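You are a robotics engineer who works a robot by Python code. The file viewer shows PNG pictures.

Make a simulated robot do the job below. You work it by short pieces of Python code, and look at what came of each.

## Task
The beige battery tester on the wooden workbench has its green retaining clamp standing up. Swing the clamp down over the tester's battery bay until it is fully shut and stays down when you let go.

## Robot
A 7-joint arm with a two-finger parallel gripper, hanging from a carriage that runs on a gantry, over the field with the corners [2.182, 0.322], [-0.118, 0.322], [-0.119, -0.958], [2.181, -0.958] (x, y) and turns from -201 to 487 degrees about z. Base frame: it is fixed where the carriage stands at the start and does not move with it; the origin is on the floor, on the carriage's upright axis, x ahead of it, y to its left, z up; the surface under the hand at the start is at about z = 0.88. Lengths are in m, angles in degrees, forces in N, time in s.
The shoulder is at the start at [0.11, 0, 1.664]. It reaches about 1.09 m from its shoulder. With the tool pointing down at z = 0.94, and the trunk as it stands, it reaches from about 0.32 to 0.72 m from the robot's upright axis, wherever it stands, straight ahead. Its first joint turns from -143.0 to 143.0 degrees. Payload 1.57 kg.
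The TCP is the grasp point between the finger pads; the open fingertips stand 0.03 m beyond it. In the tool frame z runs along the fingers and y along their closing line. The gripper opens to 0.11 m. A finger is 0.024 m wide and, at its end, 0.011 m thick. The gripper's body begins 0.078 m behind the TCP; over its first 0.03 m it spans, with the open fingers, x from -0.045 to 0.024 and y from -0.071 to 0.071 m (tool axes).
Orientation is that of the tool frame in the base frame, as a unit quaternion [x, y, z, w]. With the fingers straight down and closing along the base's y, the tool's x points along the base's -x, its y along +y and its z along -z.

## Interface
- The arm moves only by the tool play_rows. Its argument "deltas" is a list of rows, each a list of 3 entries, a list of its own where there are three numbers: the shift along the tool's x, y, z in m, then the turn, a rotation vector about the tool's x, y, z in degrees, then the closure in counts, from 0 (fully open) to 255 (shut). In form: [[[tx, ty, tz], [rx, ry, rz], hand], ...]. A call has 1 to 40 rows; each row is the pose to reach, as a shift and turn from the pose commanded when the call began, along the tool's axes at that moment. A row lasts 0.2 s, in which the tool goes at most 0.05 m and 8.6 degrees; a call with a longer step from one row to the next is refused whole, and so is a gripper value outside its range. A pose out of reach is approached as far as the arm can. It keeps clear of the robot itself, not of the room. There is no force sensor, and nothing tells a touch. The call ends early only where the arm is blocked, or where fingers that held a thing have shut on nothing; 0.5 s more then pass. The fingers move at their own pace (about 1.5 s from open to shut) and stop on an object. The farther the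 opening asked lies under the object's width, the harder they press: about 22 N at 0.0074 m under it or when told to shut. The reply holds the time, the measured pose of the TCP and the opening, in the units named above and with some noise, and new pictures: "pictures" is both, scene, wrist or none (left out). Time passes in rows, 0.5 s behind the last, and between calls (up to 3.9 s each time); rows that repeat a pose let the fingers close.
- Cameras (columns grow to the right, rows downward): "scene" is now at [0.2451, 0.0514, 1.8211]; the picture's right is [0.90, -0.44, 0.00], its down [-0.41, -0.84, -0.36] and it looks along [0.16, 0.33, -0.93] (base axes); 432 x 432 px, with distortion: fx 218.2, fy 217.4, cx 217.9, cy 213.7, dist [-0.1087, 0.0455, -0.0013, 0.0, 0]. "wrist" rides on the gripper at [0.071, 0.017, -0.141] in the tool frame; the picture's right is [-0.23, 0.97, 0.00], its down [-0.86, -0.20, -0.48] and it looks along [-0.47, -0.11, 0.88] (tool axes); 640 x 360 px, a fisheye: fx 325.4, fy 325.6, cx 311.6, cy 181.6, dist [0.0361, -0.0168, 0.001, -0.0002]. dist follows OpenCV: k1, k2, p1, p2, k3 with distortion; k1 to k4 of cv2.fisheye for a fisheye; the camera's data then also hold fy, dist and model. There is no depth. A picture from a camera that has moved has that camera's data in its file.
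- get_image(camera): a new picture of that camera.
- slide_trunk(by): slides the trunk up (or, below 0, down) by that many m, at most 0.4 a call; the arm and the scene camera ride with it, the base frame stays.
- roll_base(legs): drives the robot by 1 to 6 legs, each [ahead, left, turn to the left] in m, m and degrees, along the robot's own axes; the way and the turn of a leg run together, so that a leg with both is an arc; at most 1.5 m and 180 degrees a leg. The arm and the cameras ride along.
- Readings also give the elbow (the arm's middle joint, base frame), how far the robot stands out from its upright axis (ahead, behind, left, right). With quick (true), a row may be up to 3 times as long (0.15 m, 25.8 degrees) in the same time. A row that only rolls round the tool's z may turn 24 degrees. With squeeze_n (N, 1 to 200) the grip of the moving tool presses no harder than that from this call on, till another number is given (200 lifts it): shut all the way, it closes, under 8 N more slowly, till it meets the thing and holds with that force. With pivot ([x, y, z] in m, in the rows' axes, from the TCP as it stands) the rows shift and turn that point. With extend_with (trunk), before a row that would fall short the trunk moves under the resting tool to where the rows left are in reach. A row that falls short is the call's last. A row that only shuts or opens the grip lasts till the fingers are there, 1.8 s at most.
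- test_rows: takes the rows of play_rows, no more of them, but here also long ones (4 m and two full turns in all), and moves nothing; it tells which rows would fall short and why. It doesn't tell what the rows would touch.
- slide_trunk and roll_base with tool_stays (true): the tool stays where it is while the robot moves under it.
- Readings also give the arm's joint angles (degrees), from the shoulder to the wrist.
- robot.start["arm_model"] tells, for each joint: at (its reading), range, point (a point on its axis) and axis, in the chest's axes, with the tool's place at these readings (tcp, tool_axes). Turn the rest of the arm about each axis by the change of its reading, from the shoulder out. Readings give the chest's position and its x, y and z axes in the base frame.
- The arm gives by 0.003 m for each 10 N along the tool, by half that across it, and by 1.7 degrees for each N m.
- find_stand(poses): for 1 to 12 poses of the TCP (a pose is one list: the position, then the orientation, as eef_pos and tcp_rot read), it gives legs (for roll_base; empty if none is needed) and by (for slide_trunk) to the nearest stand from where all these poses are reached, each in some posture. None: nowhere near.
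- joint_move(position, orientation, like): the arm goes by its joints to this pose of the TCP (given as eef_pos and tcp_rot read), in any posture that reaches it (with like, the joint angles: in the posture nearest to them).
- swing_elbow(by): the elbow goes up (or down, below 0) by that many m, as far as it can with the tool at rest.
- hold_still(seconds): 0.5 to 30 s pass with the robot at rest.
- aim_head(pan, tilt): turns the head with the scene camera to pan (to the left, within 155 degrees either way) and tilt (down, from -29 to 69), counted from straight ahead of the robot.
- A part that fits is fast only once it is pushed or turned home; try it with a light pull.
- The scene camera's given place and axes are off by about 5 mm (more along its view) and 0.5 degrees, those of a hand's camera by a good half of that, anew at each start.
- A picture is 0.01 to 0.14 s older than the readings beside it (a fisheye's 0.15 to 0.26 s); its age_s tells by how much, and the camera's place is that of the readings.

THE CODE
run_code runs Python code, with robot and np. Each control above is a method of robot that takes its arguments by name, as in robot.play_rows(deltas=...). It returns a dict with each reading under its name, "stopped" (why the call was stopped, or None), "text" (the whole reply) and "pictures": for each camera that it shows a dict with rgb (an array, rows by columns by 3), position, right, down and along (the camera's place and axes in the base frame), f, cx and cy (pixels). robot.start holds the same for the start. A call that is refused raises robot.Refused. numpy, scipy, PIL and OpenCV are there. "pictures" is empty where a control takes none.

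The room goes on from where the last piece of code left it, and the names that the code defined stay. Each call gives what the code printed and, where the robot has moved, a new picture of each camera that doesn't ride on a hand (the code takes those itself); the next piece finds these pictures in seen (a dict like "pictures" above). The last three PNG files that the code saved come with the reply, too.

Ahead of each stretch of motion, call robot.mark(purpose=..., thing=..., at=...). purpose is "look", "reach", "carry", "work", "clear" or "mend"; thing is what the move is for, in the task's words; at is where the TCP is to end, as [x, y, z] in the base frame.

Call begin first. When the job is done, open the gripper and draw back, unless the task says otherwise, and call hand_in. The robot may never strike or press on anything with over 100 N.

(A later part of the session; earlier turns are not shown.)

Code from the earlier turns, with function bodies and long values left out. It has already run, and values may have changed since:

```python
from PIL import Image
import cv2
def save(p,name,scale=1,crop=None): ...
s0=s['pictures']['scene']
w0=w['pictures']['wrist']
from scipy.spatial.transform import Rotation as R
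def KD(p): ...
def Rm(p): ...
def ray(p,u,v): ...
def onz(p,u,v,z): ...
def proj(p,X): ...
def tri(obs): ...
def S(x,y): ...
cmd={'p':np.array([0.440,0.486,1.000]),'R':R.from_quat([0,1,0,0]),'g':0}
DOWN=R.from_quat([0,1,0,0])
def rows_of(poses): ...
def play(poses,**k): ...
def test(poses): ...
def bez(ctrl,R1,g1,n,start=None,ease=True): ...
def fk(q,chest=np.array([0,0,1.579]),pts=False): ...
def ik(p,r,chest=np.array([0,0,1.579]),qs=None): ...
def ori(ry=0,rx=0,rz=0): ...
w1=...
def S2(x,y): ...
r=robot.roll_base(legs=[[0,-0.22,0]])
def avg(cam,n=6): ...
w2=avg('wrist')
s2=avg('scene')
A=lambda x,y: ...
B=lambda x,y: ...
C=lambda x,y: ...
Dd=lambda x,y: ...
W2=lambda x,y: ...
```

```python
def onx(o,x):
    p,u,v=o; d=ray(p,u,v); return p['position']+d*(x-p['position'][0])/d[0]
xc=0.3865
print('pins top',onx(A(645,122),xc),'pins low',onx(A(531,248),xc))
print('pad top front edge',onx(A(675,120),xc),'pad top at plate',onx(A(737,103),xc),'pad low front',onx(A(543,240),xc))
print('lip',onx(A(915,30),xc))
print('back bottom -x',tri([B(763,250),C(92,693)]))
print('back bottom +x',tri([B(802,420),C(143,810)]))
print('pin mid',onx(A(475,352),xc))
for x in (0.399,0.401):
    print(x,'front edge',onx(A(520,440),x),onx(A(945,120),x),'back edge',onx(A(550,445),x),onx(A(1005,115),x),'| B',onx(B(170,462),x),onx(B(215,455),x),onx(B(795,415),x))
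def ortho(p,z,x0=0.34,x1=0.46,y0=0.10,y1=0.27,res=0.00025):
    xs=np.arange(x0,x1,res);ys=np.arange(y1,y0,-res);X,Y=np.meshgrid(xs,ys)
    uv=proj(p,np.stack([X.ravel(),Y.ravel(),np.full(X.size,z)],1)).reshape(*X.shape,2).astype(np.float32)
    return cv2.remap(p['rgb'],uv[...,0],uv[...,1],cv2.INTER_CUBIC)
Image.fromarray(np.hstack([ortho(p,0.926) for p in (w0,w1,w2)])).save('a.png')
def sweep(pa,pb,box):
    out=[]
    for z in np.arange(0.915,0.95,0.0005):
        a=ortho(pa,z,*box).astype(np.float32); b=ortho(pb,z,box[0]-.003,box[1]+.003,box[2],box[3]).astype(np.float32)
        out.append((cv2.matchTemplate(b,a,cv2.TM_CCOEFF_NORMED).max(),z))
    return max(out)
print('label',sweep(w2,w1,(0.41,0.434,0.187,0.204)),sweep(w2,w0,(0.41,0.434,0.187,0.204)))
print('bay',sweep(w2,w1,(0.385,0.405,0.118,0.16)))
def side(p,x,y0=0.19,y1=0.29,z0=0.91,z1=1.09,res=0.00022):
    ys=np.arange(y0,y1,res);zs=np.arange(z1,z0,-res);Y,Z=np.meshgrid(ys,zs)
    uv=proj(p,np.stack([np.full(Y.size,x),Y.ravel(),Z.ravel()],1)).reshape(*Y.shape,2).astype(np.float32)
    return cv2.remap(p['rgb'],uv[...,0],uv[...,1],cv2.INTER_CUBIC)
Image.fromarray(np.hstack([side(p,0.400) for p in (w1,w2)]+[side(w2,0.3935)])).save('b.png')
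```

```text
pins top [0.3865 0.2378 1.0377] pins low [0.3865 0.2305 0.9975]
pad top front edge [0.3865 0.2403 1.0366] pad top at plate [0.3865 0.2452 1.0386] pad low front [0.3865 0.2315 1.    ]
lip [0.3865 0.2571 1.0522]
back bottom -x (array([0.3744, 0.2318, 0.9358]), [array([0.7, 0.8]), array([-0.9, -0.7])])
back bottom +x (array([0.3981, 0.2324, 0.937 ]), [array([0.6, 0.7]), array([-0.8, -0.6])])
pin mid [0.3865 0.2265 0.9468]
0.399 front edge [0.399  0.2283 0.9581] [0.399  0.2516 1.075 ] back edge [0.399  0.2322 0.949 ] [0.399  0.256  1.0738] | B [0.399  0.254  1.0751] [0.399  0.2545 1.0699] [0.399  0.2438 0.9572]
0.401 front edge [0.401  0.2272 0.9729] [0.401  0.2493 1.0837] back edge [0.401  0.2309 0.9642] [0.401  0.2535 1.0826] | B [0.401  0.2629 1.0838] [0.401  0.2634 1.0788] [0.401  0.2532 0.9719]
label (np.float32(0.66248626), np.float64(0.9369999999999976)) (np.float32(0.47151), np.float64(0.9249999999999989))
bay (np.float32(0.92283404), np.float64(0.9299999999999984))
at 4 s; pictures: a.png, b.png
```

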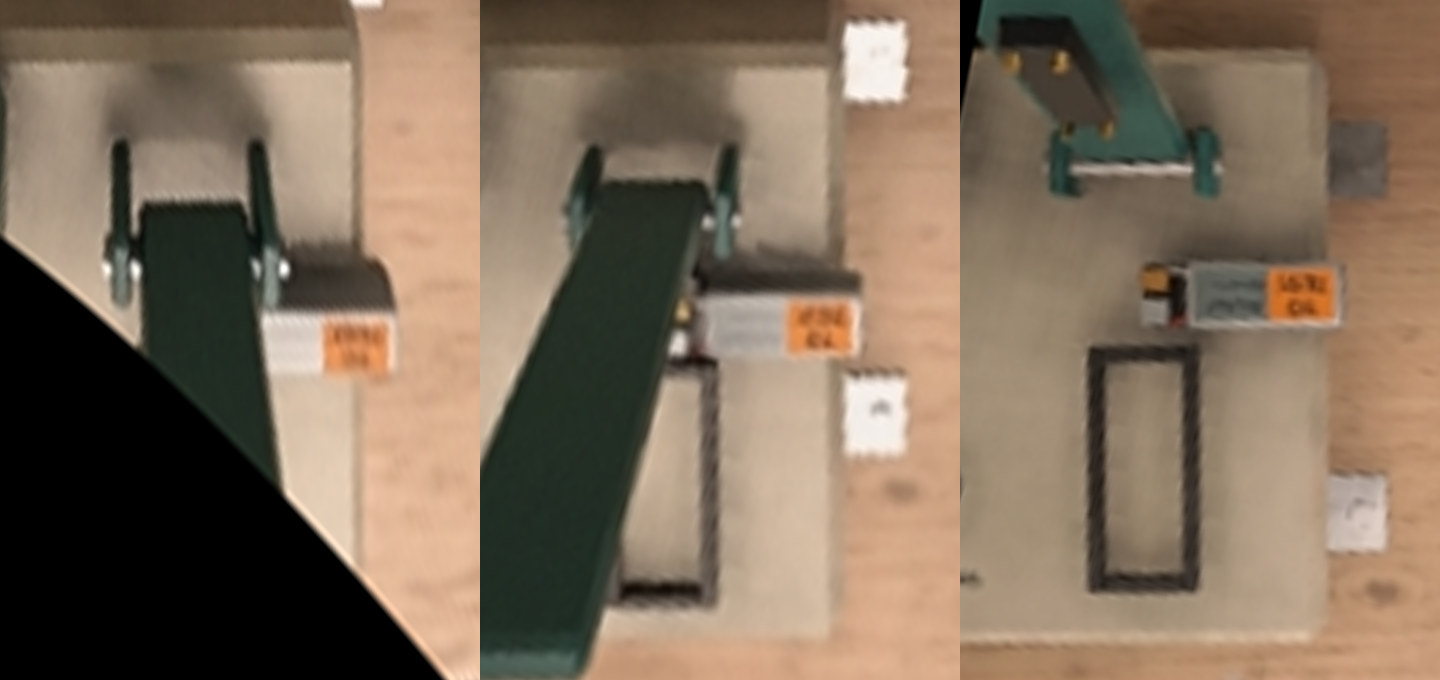

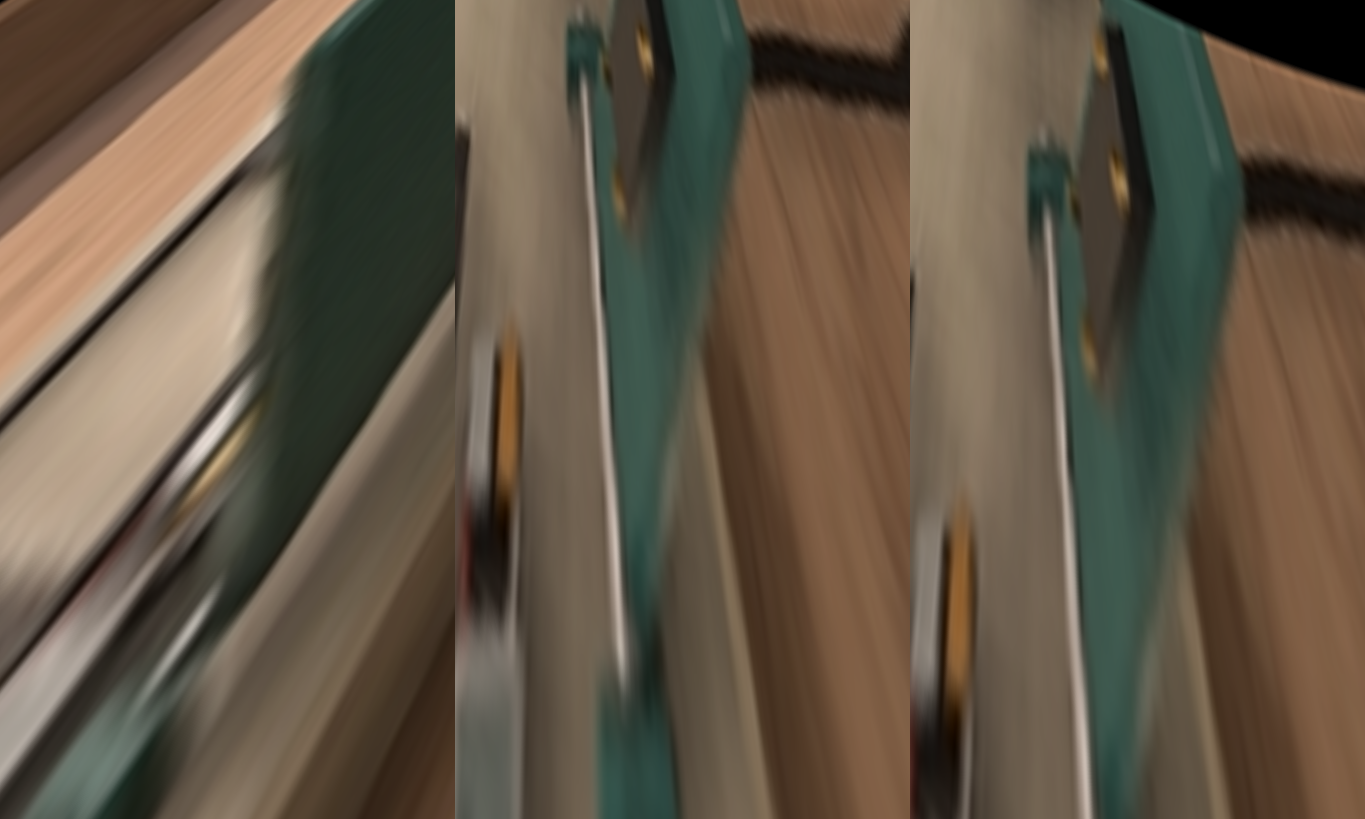

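```python
H=np.array([0.3868,0.227,0.9435])
def arc(th,s=0.112,t=0.0065):
    a=np.radians(th); u=np.array([0,-np.cos(a),np.sin(a)]); n=np.array([0,np.sin(a),np.cos(a)])
    r=ori(0,-15*np.clip(th/112,0,1))
    return (H+s*u+t*n-r.apply([0,-0.011,0.03]),r,255)
p,r_,_=arc(112); print(p,r_.apply([0,0,1]))
path=[(a,b,255) for a,b,_ in bez([[0.475,0.28,1.11],[0.42,0.335,1.10],p],r_,255,13)]
for a in path: print(a[0], a[0]+a[1].apply([0.012,-0.011,0.03]))
r=test(path+[arc(t) for t in np.linspace(106,-2,19)])
if r['text'].startswith('every row'):
    robot.mark(purpose='reach',thing='green retaining clamp',at=p.tolist())
    r=play(path); w3=avg('wrist',3); save(w3,'w3.png',2)
```

```text
[0.3868 0.2934 1.071 ] [ 0.     -0.2588 -0.9659]
[0.471  0.2032 1.0924] [0.4519 0.1919 1.0664]
[0.4702 0.2187 1.0953] [0.4515 0.2069 1.0692]
[0.4677 0.236  1.0979] [0.4495 0.2237 1.0717]
[0.4631 0.2537 1.0997] [0.4456 0.2408 1.0734]
[0.4563 0.2705 1.1004] [0.4395 0.2569 1.074 ]
[0.4477 0.285  1.0997] [0.4316 0.2707 1.0732]
[0.4377 0.2964 1.0976] [0.4223 0.2813 1.0712]
[0.427  0.3038 1.0943] [0.4124 0.2881 1.0678]
[0.4165 0.3072 1.09  ] [0.4025 0.2908 1.0635]
[0.4067 0.3069 1.085 ] [0.3933 0.2899 1.0586]
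[0.3983 0.3036 1.0798] [0.3855 0.286  1.0535]
[0.3916 0.2986 1.075 ] [0.3793 0.2805 1.0488]
[0.3868 0.2934 1.071 ] [0.3748 0.275  1.0449]
would fall short: row 21, 22, 23, 24, 25, 26, 27, 28, 29, 30, 31, 32 (row 21: joint 2, 3 at its end (1 is at the shoulder); short by 0.013 m and 1.0 degrees; another posture of the arm reaches the last pose; with extend_with the robot looks for a place from which the rows are in reach)
at 4 s; pictures: scene
```

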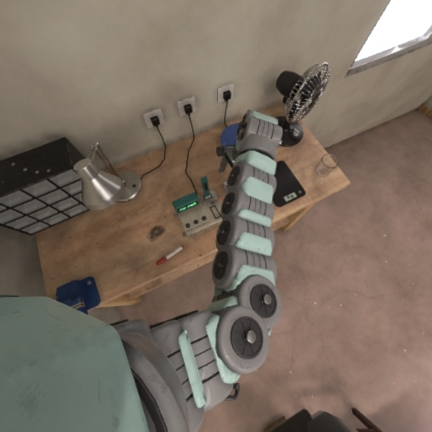

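```python
def arc(th,s=0.112,t=0.0065):
    a=np.radians(th); u=np.array([0,-np.cos(a),np.sin(a)]); n=np.array([0,np.sin(a),np.cos(a)])
    k=np.clip(th/112,0,1); r=ori(0,T0*k+T1*(1-k))
    return (H+s*u+t*n-r.apply([0,-0.011,0.03]),r,255)
for T0,T1 in [(0,0),(-5,0),(-8,0),(-10,0),(-5,-5),(-10,-10),(-15,-15)]:
    p,r_,_=arc(112)
    path=[(a,b,255) for a,b,_ in bez([[0.475,0.275,1.11],[0.42,0.32,1.10],p],r_,255,13)]
    print(T0,T1); test(path+[arc(t) for t in np.linspace(106,-2,19)])
    print(ik(p,r_,np.array([0,-0.22,1.579]),np.array([6.8,19.6,-32.8,5.8,-16.2,-35.7,53.7])))
```

```text
0 0
every row is in reach
(array([-35.6,  27.2, -16.4,  -3.9,  -4.9, -22.4,  70.1]), np.float64(0.0), np.float64(0.0))
-5 0
would fall short: row 17, 18, 19, 20, 21, 22, 23, 24, 25, 26, 27, 28, 29, 30, 31, 32 (row 17: joint 2, 3 at its end (1 is at the shoulder); short by 0.005 m and 0.0 degrees; another posture of the arm reaches the last pose; with extend_with the robot looks for a place from which the rows are in reach)
(array([-45.1,  26.7, -10.6,  -2.4,  -5.8, -25.3,  67.8]), np.float64(0.0), np.float64(0.0))
-8 0
would fall short: row 18, 19, 20, 21, 22, 23, 24, 25, 26, 27, 28, 29, 30, 31, 32 (row 18: joint 2, 3 at its end (1 is at the shoulder); short by 0.005 m and 0.0 degrees; another posture of the arm reaches the last pose; with extend_with the robot looks for a place from which the rows are in reach)
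(array([-53. ,  26.1,  -5.6,  -0.9,  -5.8, -27.4,  65.3]), np.float64(0.0), np.float64(0.0))
-10 0
would fall short: row 19, 20, 21, 22, 23, 24, 25, 26, 27, 28, 29, 30, 31, 32 (row 19: joint 2, 3 at its end (1 is at the shoulder); short by 0.01 m and 1.0 degrees; another posture of the arm reaches the last pose; with extend_with the robot looks for a place from which the rows are in reach)
(array([-54.5,  25.4,  -4.9,   0.5,  -6.6, -29.2,  65.1]), np.float64(0.0), np.float64(0.0))
-5 -5
would fall short: row 18, 19, 20, 21, 22, 23, 24, 25, 26, 27, 28, 29, 30, 31, 32 (row 18: joint 2, 3 at its end (1 is at the shoulder); short by 0.011 m and 0.0 degrees; another posture of the arm reaches the last pose; with extend_with the robot looks for a place from which the rows are in reach)
(array([-45.1,  26.7, -10.6,  -2.4,  -5.8, -25.3,  67.8]), np.float64(0.0), np.float64(0.0))
-10 -10
would fall short: row 21, 22, 23, 24, 25, 26, 27, 28, 29, 30 (row 21: joint 2, 3 at its end (1 is at the shoulder); short by 0.011 m and 0.0 degrees; another posture of the arm reaches the last pose; with extend_with the robot looks for a place from which the rows are in reach)
(array([-54.5,  25.4,  -4.9,   0.5,  -6.6, -29.2,  65.1]), np.float64(0.0), np.float64(0.0))
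-15 -15
every row is in reach
(array([-56. ,  21.9,  -5. ,   7.4, -10.8, -36.4,  63.2]), np.float64(0.0001), np.float64(0.0))
at 4 s; pictures: scene
```

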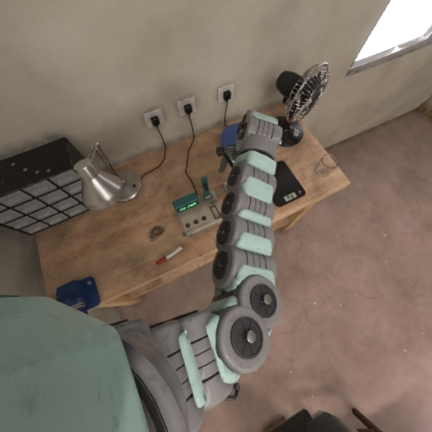

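```python
T0=T1=0
p,r_,_=arc(112)
path=[(a,b,255) for a,b,_ in bez([[0.475,0.275,1.11],[0.42,0.32,1.10],p],r_,255,13)]
robot.mark(purpose='reach',thing='green retaining clamp',at=p.tolist())
r=play(path); w3=avg('wrist',3); save(w3,'w3.png',2)
test([arc(t) for t in np.linspace(106,-3,19)])
```

```text
t: 6.8
eef_pos: [0.3865, 0.2849, 1.0751]
tcp_rot: [0.001, 1.0, 0.004, -0.001]
grip_width: 0.0001
joint angles: [-8.8, 30.9, -35.9, -5.9, 2.8, -22.2, 79.6]
elbow: [0.3519, 0.1025, 1.463]
joints allow a turn about the tool's z of: [110.0, -250.0]
trunk travel left (down, up): [-0.518, 0.077]
robot x, y, heading: [0.0004, -0.2234, -0.2]
stands out: [0.438, 0.14, 0.562, 0.1]
chest position: [0.0001, -0.2206, 1.5801]
chest axes: [[1.0, -0.0002, -0.0001], [0.0002, 1.0, 0.0], [0.0001, 0.0, 1.0]]
head pan, tilt: [64.0, 68.8]
would fall short: row 3, 4, 5, 6, 7, 8, 9, 10, 11, 12, 13, 14, 15, 16, 17, 18, 19 (row 3: joint 2, 3 at its end (1 is at the shoulder); short by 0.013 m and 0.0 degrees; another posture of the arm reaches the last pose; with extend_with the robot looks for a place from which the rows are in reach)
at 7 s; pictures: scene, w3.png
```

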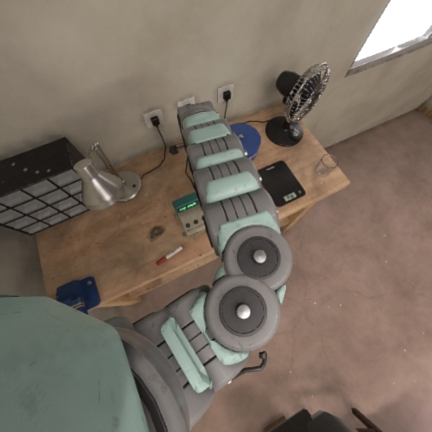

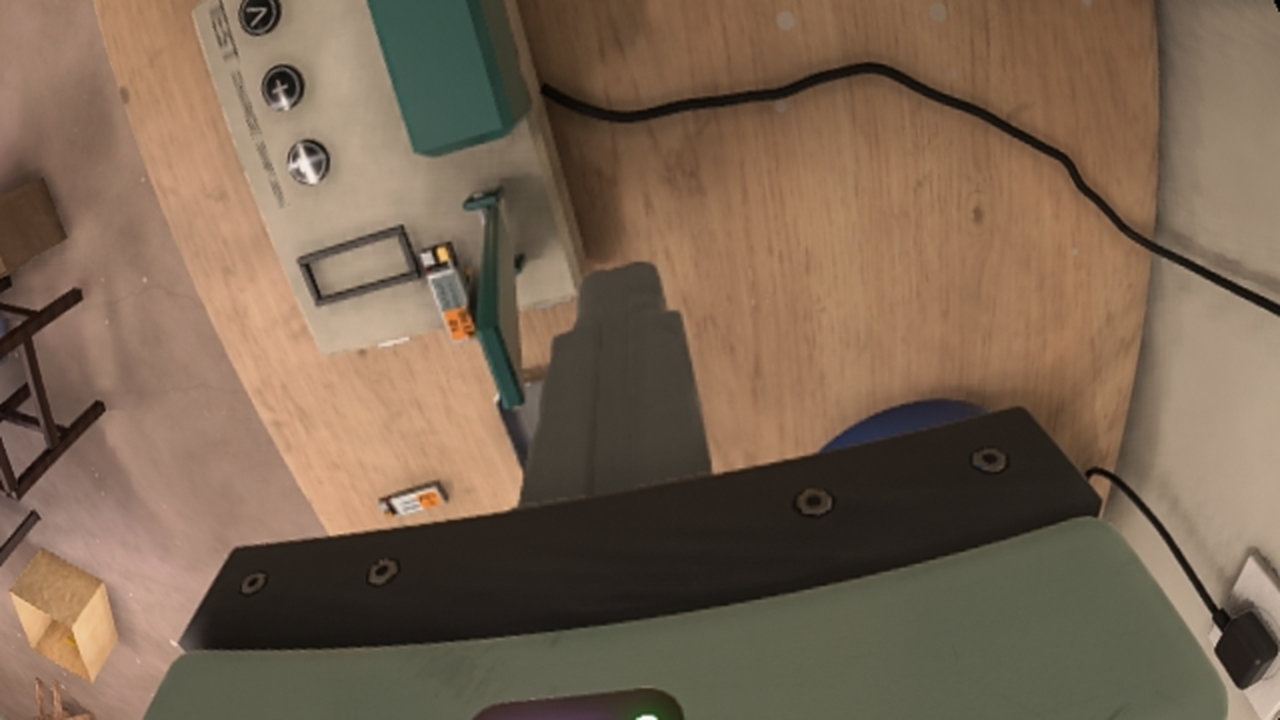

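```python
for T0,T1,n in [(0,0,19),(0,0,24),(0,0,30),(0,0,38),(0,-10,24),(0,-15,24),(0,10,24)]:
    print(T0,T1,n); test([arc(t) for t in np.linspace(112,-2,n+1)[1:]])
T0=T1=0
ch=np.array([0,-0.2206,1.580]); q=np.array(r['joint angles'])
print(fk(q,ch,True))
for t in (112,100,90,70,50,30,0):
    p,r_,_=arc(t); s=ik(p,r_,ch,q); q=s[0]; print(t,s,fk(q,ch,True)[2][3])
```

```text
0 0 19
would fall short: row 3, 4, 5, 6, 7, 8, 9, 10, 11, 12, 13, 14, 15, 16, 17, 18, 19 (row 3: joint 2, 3 at its end (1 is at the shoulder); short by 0.013 m and 0.0 degrees; another posture of the arm reaches the last pose; with extend_with the robot looks for a place from which the rows are in reach)
0 0 24
would fall short: row 3, 4, 5, 6, 7, 8, 9, 10, 11, 12, 13, 14, 15, 16, 17, 18, 19, 20, 21, 22, 23, 24 (row 3: joint 2, 3 at its end (1 is at the shoulder); short by 0.006 m and 0.0 degrees; another posture of the arm reaches the last pose; with extend_with the robot looks for a place from which the rows are in reach)
0 0 30
would fall short: row 4, 5, 6, 7, 8, 9, 10, 11, 12, 13, 14, 15, 16, 17, 18, 19, 20, 21, 22, 23, 24, 25, 26, 27, 28, 29, 30 (row 4: joint 2, 3 at its end (1 is at the shoulder); short by 0.007 m and 0.0 degrees; another posture of the arm reaches the last pose; with extend_with the robot looks for a place from which the rows are in reach)
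0 0 38
would fall short: row 5, 6, 7, 8, 9, 10, 11, 12, 13, 14, 15, 16, 17, 18, 19, 20, 21, 22, 23, 24, 25, 26, 27, 28, 29, 30, 31, 32, 33, 34, 35, 36, 37, 38 (row 5: joint 2, 3 at its end (1 is at the shoulder); short by 0.007 m and 0.0 degrees; another posture of the arm reaches the last pose; with extend_with the robot looks for a place from which the rows are in reach)
0 -10 24
would fall short: row 4, 5, 6, 7, 8, 9, 10, 11, 12, 13, 14, 15, 16, 17, 18, 19, 20, 21, 22 (row 4: joint 2, 3 at its end (1 is at the shoulder); short by 0.008 m and 0.0 degrees; another posture of the arm reaches the last pose; with extend_with the robot looks for a place from which the rows are in reach)
0 -15 24
would fall short: row 5, 6, 7, 8, 9, 10, 11, 12, 13, 14, 15, 16, 17, 18 (row 5: joint 2, 3 at its end (1 is at the shoulder); short by 0.01 m and 0.0 degrees; another posture of the arm reaches the last pose; with extend_with the robot looks for a place from which the rows are in reach)
0 10 24
would fall short: row 3, 4, 5, 6, 7, 8, 9, 10, 11, 12, 13, 14, 15, 16, 17, 18, 19, 20, 21, 22, 23, 24 (row 3: joint 2, 3 at its end (1 is at the shoulder); short by 0.01 m and 1.0 degrees; another posture of the arm reaches the last pose; with extend_with the robot looks for a place from which the rows are in reach)
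(array([0.3462, 0.2344, 1.1346]), Rotation.from_matrix(array([[-1.    ,  0.0017,  0.0019],
                            [ 0.0018,  0.9999,  0.0115],
                            [-0.0019,  0.0115, -0.9999]])), array([[ 0.11  , -0.2206,  1.665 ],
       [ 0.1607, -0.2127,  1.4615],
       [ 0.2795, -0.1674,  1.4674],
       [ 0.3172,  0.0772,  1.5336],
       [ 0.3281,  0.1363,  1.5085],
       [ 0.3457,  0.2317,  1.3676],
       [ 0.3459,  0.2324,  1.3076]]))
112 (array([-35.8,  27.1, -16.3,  -3.9,  -5. , -22.5,  70. ]), np.float64(0.0), np.float64(0.0)) [0.3331 0.1381 1.4729]
100 (array([-31.9,  28.2, -18.5,  -5.8,  -3.6, -20.9,  70.4]), np.float64(0.0), np.float64(0.0)) [0.3385 0.1291 1.4934]
90 (array([-29.4,  28.9, -19.7,  -7.2,  -2.4, -19.5,  70. ]), np.float64(0.0), np.float64(0.0)) [0.3427 0.122  1.5058]
70 (array([-25.5,  29.6, -21.4,  -9.7,  -0.9, -16.8,  68.9]), np.float64(0.0), np.float64(0.0)) [0.3503 0.1105 1.5177]
50 (array([-22.5,  29.3, -22.4, -11.4,  -2.3, -14.3,  69. ]), np.float64(0.0), np.float64(0.0)) [0.3601 0.1013 1.513 ]
30 (array([-20.8,  27.9, -22.6, -12.2,  -7.5, -12.3,  71.8]), np.float64(0.0), np.float64(0.0)) [0.3708 0.0955 1.4908]
0 (array([-22.4,  24.9, -20.3, -11.9, -19. , -10.7,  78.2]), np.float64(0.0), np.float64(0.0)) [0.3803 0.0944 1.4392]
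at 7 s; pictures: scene
```

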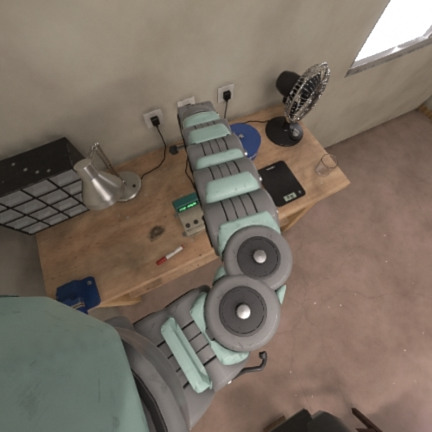

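```python
T0=T1=0
for d in ([0,0,-0.07],[0,0.04,0],[0,0.06,0],[0,0.08,0],[0,0.10,0],[0,0.12,0],[0,0.14,0],[0,0.16,0],[0,0.1,-0.07]):
    d=np.array(d)
    pre=[(cmd['p']+d*k,DOWN,255) for k in np.linspace(0,1,7)[1:]]
    sw=[(arc(t)[0]+d,DOWN,255) for t in np.linspace(106,-3,19)]
    up=[(sw[-1][0]+np.array([0,0.02,0.08])*k,DOWN,255) for k in (0.25,0.5,0.75,1)]
    print(d); test(pre+sw+up)
print(robot.find_stand(poses=[arc(t)[0].tolist()+[0,1,0,0] for t in np.linspace(112,-3,10)])['text'])
```

```text
[ 0.    0.   -0.07]
would fall short: row 14, 15, 16, 17, 18, 19, 20, 21, 22, 23, 27, 28, 29 (row 14: joint 2, 3, 4 at its end (1 is at the shoulder); short by 0.011 m and 0.0 degrees; another posture of the arm reaches the last pose; with extend_with the robot looks for a place from which the rows are in reach)
[0.   0.04 0.  ]
would fall short: row 12, 13, 14, 15, 16, 17, 18, 19, 20, 21, 22, 23, 24, 25, 26, 27, 28, 29 (row 12: joint 2, 3 at its end (1 is at the shoulder); short by 0.01 m and 0.0 degrees; another posture of the arm reaches the last pose; with extend_with the robot looks for a place from which the rows are in reach)
[0.   0.06 0.  ]
would fall short: row 14, 15, 16, 17, 18, 19, 20, 21, 22, 23, 27, 28, 29 (row 14: joint 2, 3 at its end (1 is at the shoulder); short by 0.008 m and 0.0 degrees; another posture of the arm reaches the last pose; with extend_with the robot looks for a place from which the rows are in reach)
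[0.   0.08 0.  ]
would fall short: row 29 (row 29: joint 2, 3, 4 at its end (1 is at the shoulder); short by 0.02 m and 0.0 degrees; another posture of the arm reaches the last pose; with extend_with the robot looks for a place from which the rows are in reach)
[0.  0.1 0. ]
every row is in reach
[0.   0.12 0.  ]
would fall short: row 6 (row 6: the arm can't take that pose from this posture; short by 0.012 m and 0.0 degrees; another posture of the arm reaches the last pose; with extend_with the robot looks for a place from which the rows are in reach)
[0.   0.14 0.  ]
would fall short: row 5, 6, 7, 8 (row 5: the arm can't take that pose from this posture; short by 0.009 m and 0.0 degrees; another posture of the arm reaches the last pose; with extend_with the robot looks for a place from which the rows are in reach)
[0.   0.16 0.  ]
would fall short: row 5, 6, 7, 8, 9 (row 5: the arm can't take that pose from this posture; short by 0.025 m and 0.0 degrees; another posture of the arm reaches the last pose; with extend_with the robot looks for a place from which the rows are in reach)
[ 0.    0.1  -0.07]
would fall short: row 6, 7 (row 6: the arm can't take that pose from this posture; short by 0.017 m and 0.0 degrees; another posture of the arm reaches the last pose; with extend_with the robot looks for a place from which the rows are in reach)
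legs: []
by: 0.0
at 7 s; pictures: scene
```

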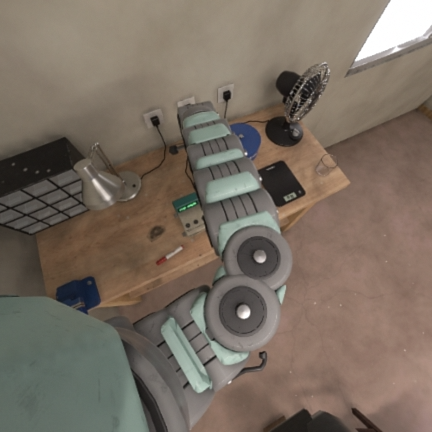

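```python
robot.mark(purpose='reach',thing='green retaining clamp',at=cmd['p'].tolist())
r=robot.roll_base(legs=[[0,-0.10,0]],tool_stays=True); print(r['text'])
cmd.update(p=np.array(r['eef_pos']),R=R.from_quat(r['tcp_rot']))
w4=avg('wrist',3); save(w4,'w4.png',2)
test([arc(t) for t in np.linspace(106,-3,19)])
```

```text
t: 9.6
eef_pos: [0.3853, 0.2866, 1.0743]
tcp_rot: [0.0, 1.0, -0.001, 0.001]
grip_width: 0.0001
joint angles: [-50.9, 26.3, -9.8, 0.9, -3.8, -27.8, 70.7]
elbow: [0.3162, 0.0918, 1.4189]
trunk travel left (down, up): [-0.519, 0.076]
robot x, y, heading: [-0.0, -0.3228, -0.2]
stands out: [0.443, 0.14, 0.67, 0.107]
chest position: [0.0004, -0.3213, 1.5808]
chest axes: [[1.0, 0.0017, 0.0], [-0.0017, 1.0, 0.0001], [0.0, -0.0001, 1.0]]
head pan, tilt: [64.0, 68.8]
every row is in reach
at 10 s; pictures: scene, w4.png
```

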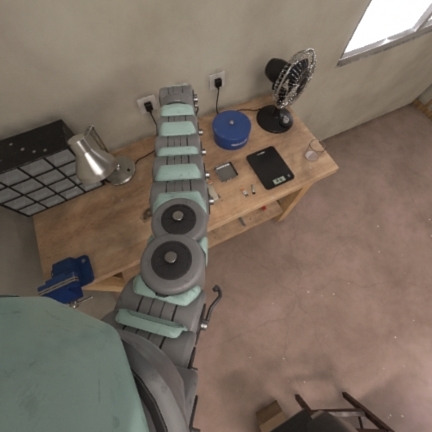

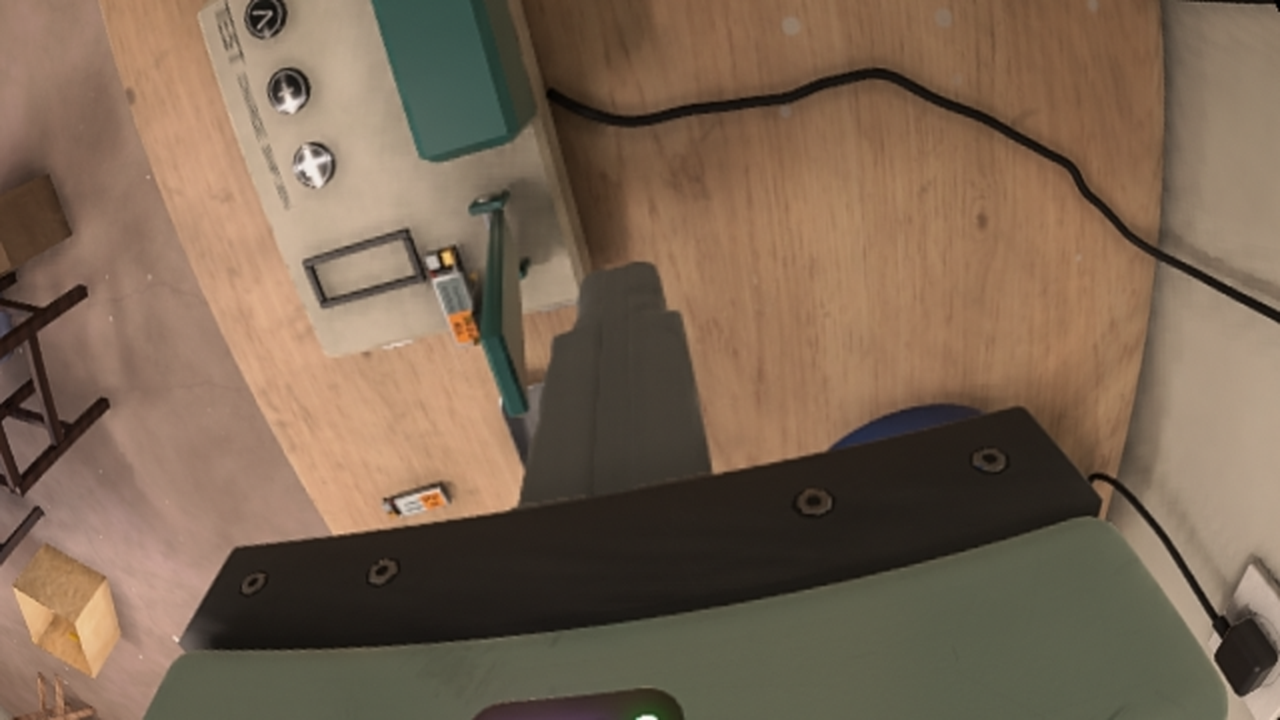

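```python
W4=lambda x,y:(w4,x/2-.5,y/2-.5)
print('gold',tri([A(260,445),W4(447,257)]),'top+x',tri([A(985,125),B(180,465),W4(517,414)]),'bay',tri([W2(476,171),B(287,640),W4(321,307)]))
path=[arc(t) for t in np.linspace(107,10,17)]
robot.mark(purpose='work',thing='green retaining clamp',at=path[-1][0].tolist())
r=play(path); w5=avg('wrist',4); save(w5,'w5.png',2)
```

```text
gold (array([0.3891, 0.1998, 0.9329]), [array([-0.6, -0.3]), array([0.6, 0.2])]) top+x (array([0.3986, 0.2538, 1.0726]), [array([-2.1, -0.9]), array([ 0.9, -1.2]), array([1.2, 2.5])]) bay (array([0.3987, 0.122 , 0.9286]), [array([-0.7, -0.4]), array([ 0.6, -0.5]), array([0.1, 1. ])])
t: 13.3
eef_pos: [0.3862, 0.1287, 0.9994]
tcp_rot: [0.0, 1.0, -0.002, -0.001]
grip_width: 0.0001
joint angles: [-16.2, 33.3, -33.3, -13.7, 14.1, -13.4, 71.6]
elbow: [0.3471, 0.0101, 1.4466]
joints allow a turn about the tool's z of: [110.0, -250.0]
trunk travel left (down, up): [-0.519, 0.076]
robot x, y, heading: [-0.0, -0.323, -0.2]
stands out: [0.443, 0.14, 0.508, 0.1]
chest position: [0.0004, -0.3214, 1.5808]
chest axes: [[1.0, 0.0016, 0.0], [-0.0016, 1.0, 0.0], [0.0, 0.0, 1.0]]
head pan, tilt: [64.0, 68.8]
at 13 s; pictures: scene, w5.png
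```

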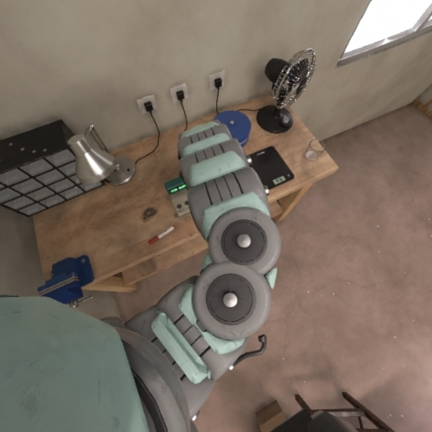

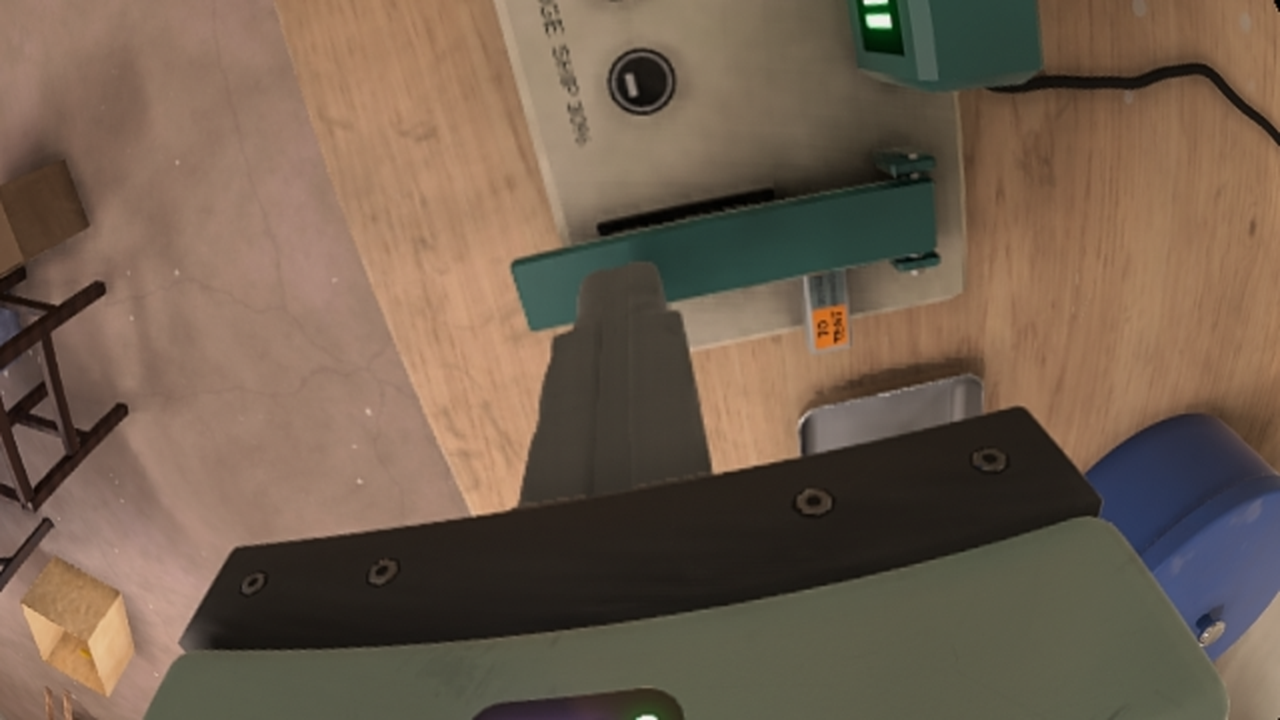

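```python
W5=lambda x,y:(w5,x/2-.5,y/2-.5)
print('pin-x',tri([A(437,183),C(33,677),W5(913,157)]),'pin+x',tri([A(514,522),B(760,497),C(127,875),W5(917,271)]))
print('bat',tri([A(252,840),B(636,768),W5(811,353)]),tri([A(375,812),B(710,745),W5(850,347)]))
print('bay -x-y',tri([W2(464,119),W4(302,262),W5(597,226)]))
def cl(th,s,t,dx):
    a=np.radians(th); return H+s*np.array([0,-np.cos(a),np.sin(a)])+t*np.array([0,np.sin(a),np.cos(a)])+[dx,0,0]
for th in (-5,0,5,10):
    print(th,(proj(w5,np.array([cl(th,s,0.005,dx) for s in (0.133,-0.005) for dx in (-0.0125,0.0125)]))*2+1).round(0).tolist())
print((proj(w5,np.array([[0.3664,0.227,0.9435],[0.4066,0.227,0.9435],[0.3735,0.123,0.931]]))*2+1))
save(w5,'a.png',5,(240,60,490,190))
```

```text
pin-x (array([0.3664, 0.2271, 0.9434]), [array([0.4, 1. ]), array([-0.6, -0.7]), array([ 0. , -0.2])]) pin+x (array([0.4066, 0.2265, 0.9429]), [array([-0.2,  0.6]), array([0.4, 0.7]), array([-0.8, -1.1]), array([ 0.6, -0. ])])
bat (array([0.4351, 0.1878, 0.9339]), [array([-1.3,  0. ]), array([ 0.5, -0. ]), array([1.2, 0.1])]) (array([0.4352, 0.2026, 0.9351]), [array([-1.4,  0.2]), array([ 0.4, -0. ]), array([ 1.3, -0. ])])
bay -x-y (array([0.3724, 0.1221, 0.9285]), [array([-0.4,  0.3]), array([0. , 0.3]), array([ 0.6, -0.9])])
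-5 [[517.0, 256.0], [538.0, 322.0], [934.0, 182.0], [938.0, 255.0]]
0 [[511.0, 268.0], [534.0, 337.0], [935.0, 181.0], [939.0, 254.0]]
5 [[508.0, 280.0], [532.0, 353.0], [936.0, 181.0], [939.0, 253.0]]
10 [[508.0, 293.0], [533.0, 369.0], [936.0, 180.0], [940.0, 253.0]]
[[912.9584 156.6275]
 [920.2362 271.4426]
 [601.3833 228.5695]]
at 13 s; pictures: a.png
```

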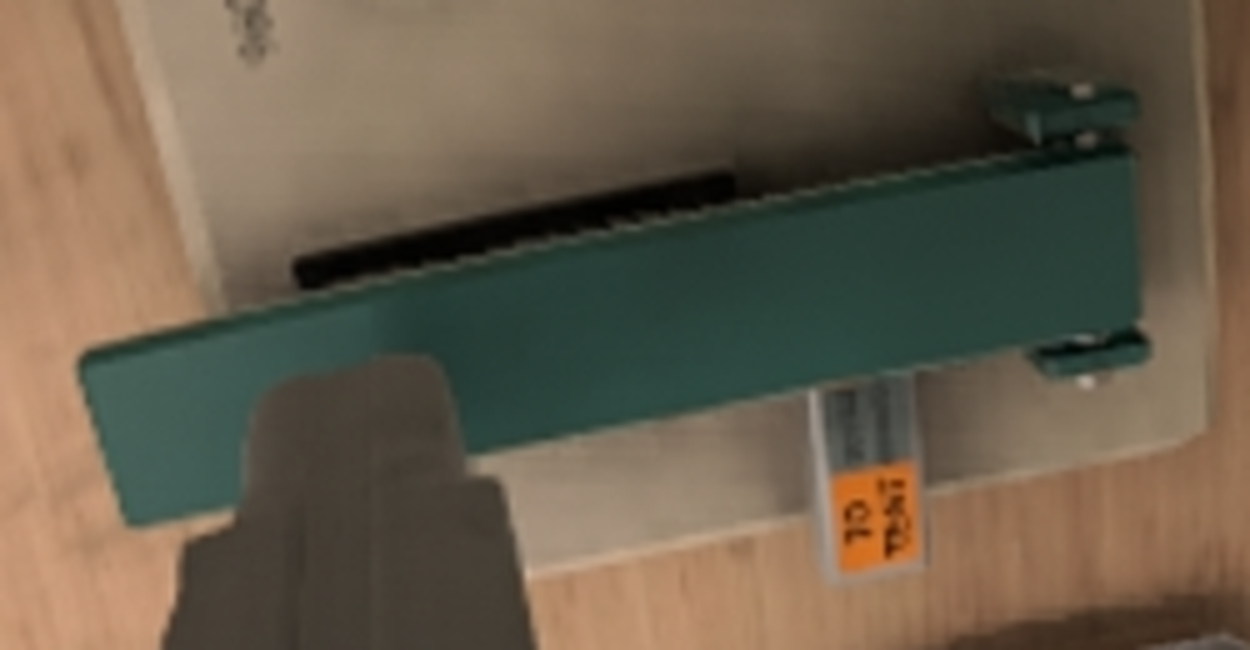

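```python
from scipy.ndimage import gaussian_filter
def edgefit(p,z,xc,hw,y0,y1,ch,sign):
    res=0.0001
    o=ortho(p,z,xc-hw,xc+hw,y0,y1,res).astype(float)
    g=gaussian_filter(o@np.array(ch),(15,3)); d=sign*np.gradient(g,axis=1)
    xs=xc-hw+res*d.argmax(1); ys=y1-res*np.arange(len(xs))
    c=np.polyfit(ys-0.17,xs,1); return round(np.degrees(np.arctan(c[0])),2),round(c[1],4),round(np.std(xs-np.polyval(c,ys-0.17)),5)
o=ortho(w5,0.9485,0.35,0.44,0.08,0.26,0.00015); Image.fromarray(np.rot90(o,-1)).save('a.png')
print('plate near',edgefit(w5,0.9485,0.3745,0.002,0.10,0.22,[-1,1,0],1))
print('plate near g',edgefit(w5,0.9485,0.3745,0.0015,0.10,0.22,[0,1,0],1))
print('plate far',edgefit(w5,0.9485,0.398,0.004,0.146,0.216,[1,-1,0],1))
print('bay near',edgefit(w5,0.926,0.373,0.004,0.126,0.18,[1,1,1],-1))
print('deck edge',edgefit(w5,0.926,0.427,0.005,0.15,0.245,[1,-1,0],1))
print('w2 bay',edgefit(w2,0.931,0.373,0.003,0.126,0.18,[1,1,1],-1),edgefit(w2,0.931,0.40,0.003,0.126,0.18,[1,1,1],1))
print(w5['position'])
```

```text
plate near (np.float64(0.06), np.float64(0.373), np.float64(0.00017))
plate near g (np.float64(0.13), np.float64(0.3743), np.float64(0.00013))
plate far (np.float64(0.18), np.float64(0.3976), np.float64(0.0002))
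bay near (np.float64(0.42), np.float64(0.373), np.float64(6e-05))
deck edge (np.float64(0.47), np.float64(0.4271), np.float64(0.0023))
w2 bay (np.float64(0.02), np.float64(0.3728), np.float64(0.00011)) (np.float64(-0.12), np.float64(0.4004), np.float64(9e-05))
[0.3147 0.1449 1.1408]
at 13 s; pictures: a.png
```

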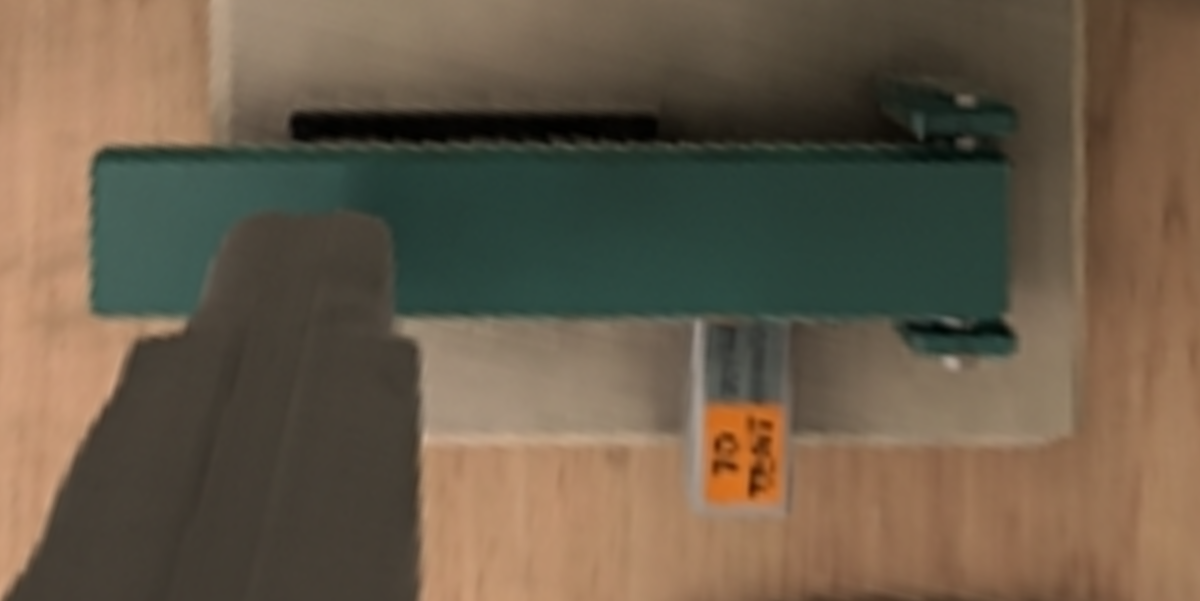

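```python
path=[([0.3865,0.128,z],DOWN,255) for z in (0.991,0.984,0.980,0.978,0.9765)]
r=test(path)
if r['text'].startswith('every'):
    robot.mark(purpose='work',thing='green retaining clamp',at=path[-1][0])
    r=play(path); w6=avg('wrist',6); save(w6,'w6.png',2)
    o=ortho(w6,0.9485,0.35,0.44,0.08,0.26,0.00015); Image.fromarray(np.rot90(o,-1)).save('a.png')
    print('plate near',edgefit(w6,0.9485,0.3735,0.002,0.146,0.22,[-1,1,0],1))
    print('plate far',edgefit(w6,0.9485,0.398,0.004,0.15,0.216,[1,-1,0],1))
    print('bay near',edgefit(w6,0.926,0.373,0.004,0.126,0.18,[1,1,1],-1))
    print(w6['position'])
```

```text
every row is in reach
t: 14.7
eef_pos: [0.3857, 0.1274, 0.9765]
tcp_rot: [0.0, 1.0, -0.002, 0.0]
grip_width: 0.0001
joint angles: [-16.8, 31.4, -31.1, -13.1, 5.6, -13.3, 74.8]
elbow: [0.3552, 0.0092, 1.4276]
joints allow a turn about the tool's z of: [100.0, -250.0]
trunk travel left (down, up): [-0.519, 0.076]
robot x, y, heading: [-0.0, -0.3229, -0.2]
stands out: [0.441, 0.14, 0.506, 0.1]
chest position: [0.0004, -0.3215, 1.5805]
chest axes: [[1.0, 0.0016, 0.0], [-0.0016, 1.0, 0.0], [0.0, 0.0, 1.0]]
head pan, tilt: [64.0, 68.8]
plate near (np.float64(-0.22), np.float64(0.3727), np.float64(0.00011))
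plate far (np.float64(0.2), np.float64(0.3981), np.float64(0.00019))
bay near (np.float64(0.49), np.float64(0.3739), np.float64(7e-05))
[0.3154 0.1446 1.1164]
at 15 s; pictures: scene, w6.png, a.png
```

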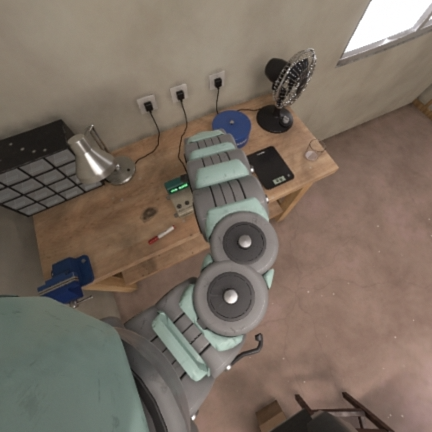

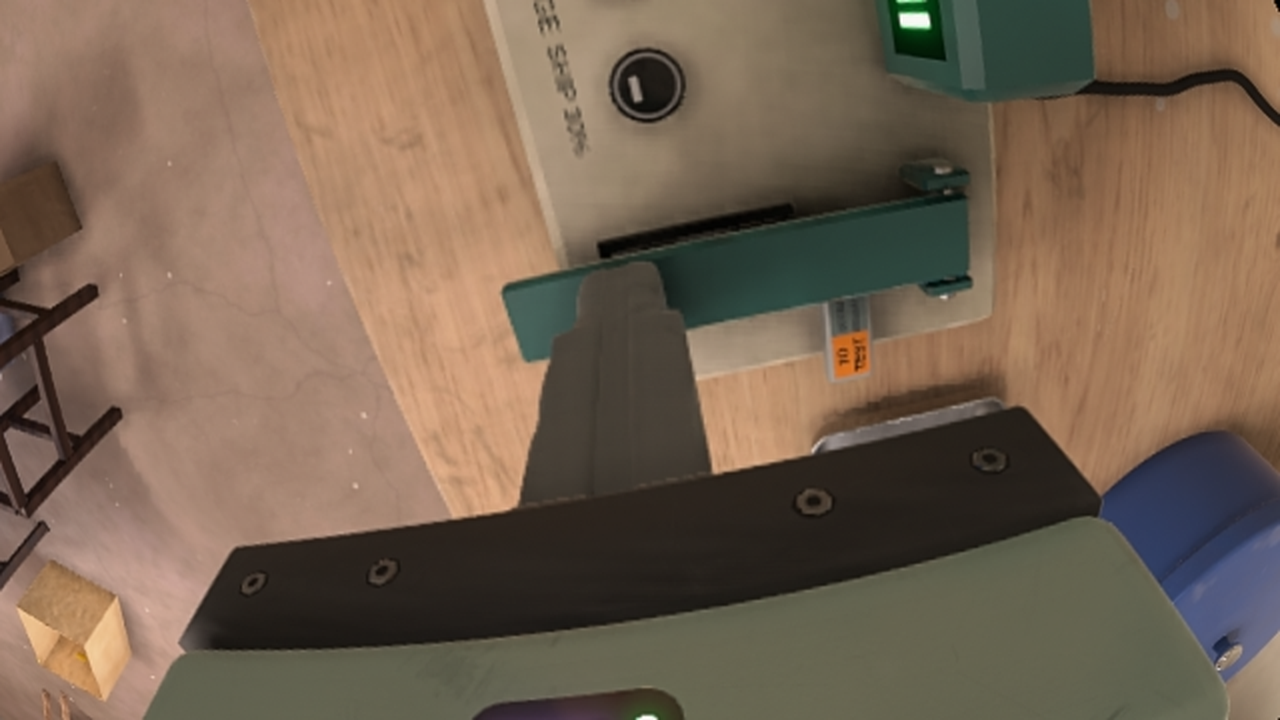

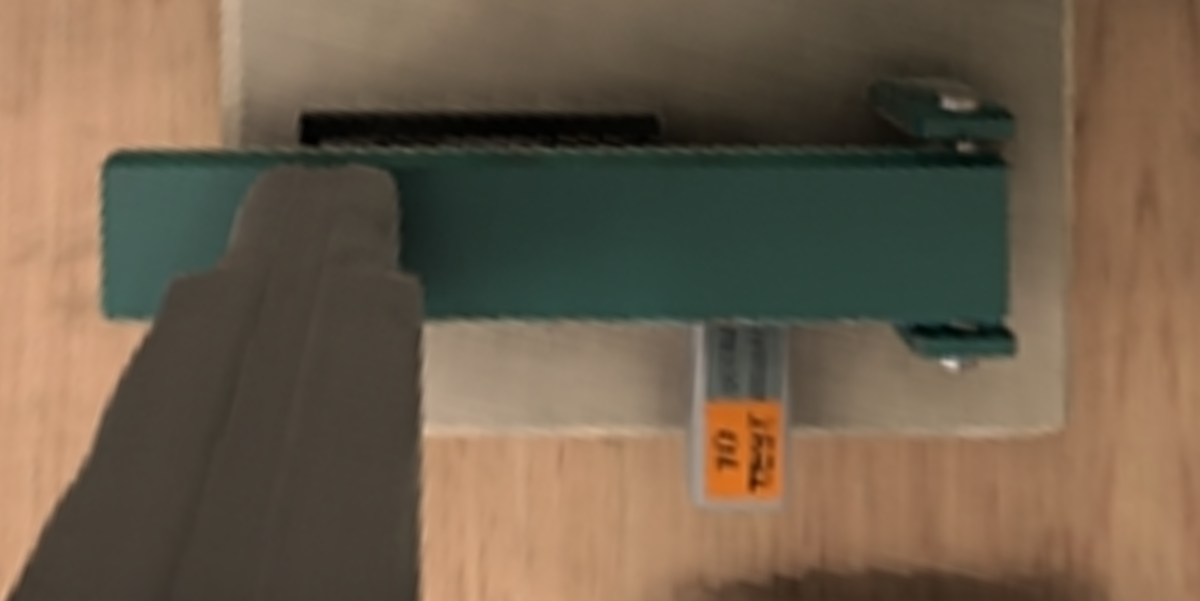

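```python
path=[([0.3865,0.128,z],DOWN,255) for z in (0.9745,0.973)]
robot.mark(purpose='work',thing='green retaining clamp',at=path[-1][0])
r=play(path); w7=avg('wrist',6)
o=ortho(w7,0.9485,0.35,0.44,0.08,0.26,0.00015); Image.fromarray(np.rot90(o,-1)).save('a.png')
print('plate near',edgefit(w7,0.9485,0.3735,0.002,0.146,0.22,[-1,1,0],1))
print('plate far',edgefit(w7,0.9485,0.398,0.004,0.15,0.216,[1,-1,0],1))
print('bay near',edgefit(w7,0.926,0.373,0.004,0.126,0.18,[1,1,1],-1))
print(w7['position'])
d=np.clip(128+2*(w7['rgb'].astype(float)-w6['rgb']),0,255).astype(np.uint8); save({'rgb':d},'d.png',2)
```

```text
t: 15.3
eef_pos: [0.3871, 0.1268, 0.9764]
tcp_rot: [0.0, 1.0, -0.002, 0.0]
grip_width: 0.0001
joint angles: [-17.0, 31.3, -30.9, -13.1, 5.4, -13.3, 74.8]
elbow: [0.3537, 0.0098, 1.4276]
joints allow a turn about the tool's z of: [100.0, -250.0]
trunk travel left (down, up): [-0.519, 0.076]
robot x, y, heading: [-0.0, -0.323, -0.2]
stands out: [0.441, 0.14, 0.506, 0.1]
chest position: [0.0004, -0.3214, 1.5807]
chest axes: [[1.0, 0.0017, 0.0001], [-0.0017, 1.0, 0.0001], [-0.0001, -0.0001, 1.0]]
head pan, tilt: [64.0, 68.8]
plate near (np.float64(-0.1), np.float64(0.3721), np.float64(4e-05))
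plate far (np.float64(0.24), np.float64(0.3975), np.float64(0.00018))
bay near (np.float64(0.44), np.float64(0.373), np.float64(9e-05))
[0.3149 0.1442 1.1168]
at 15 s; pictures: scene, a.png, d.png
```

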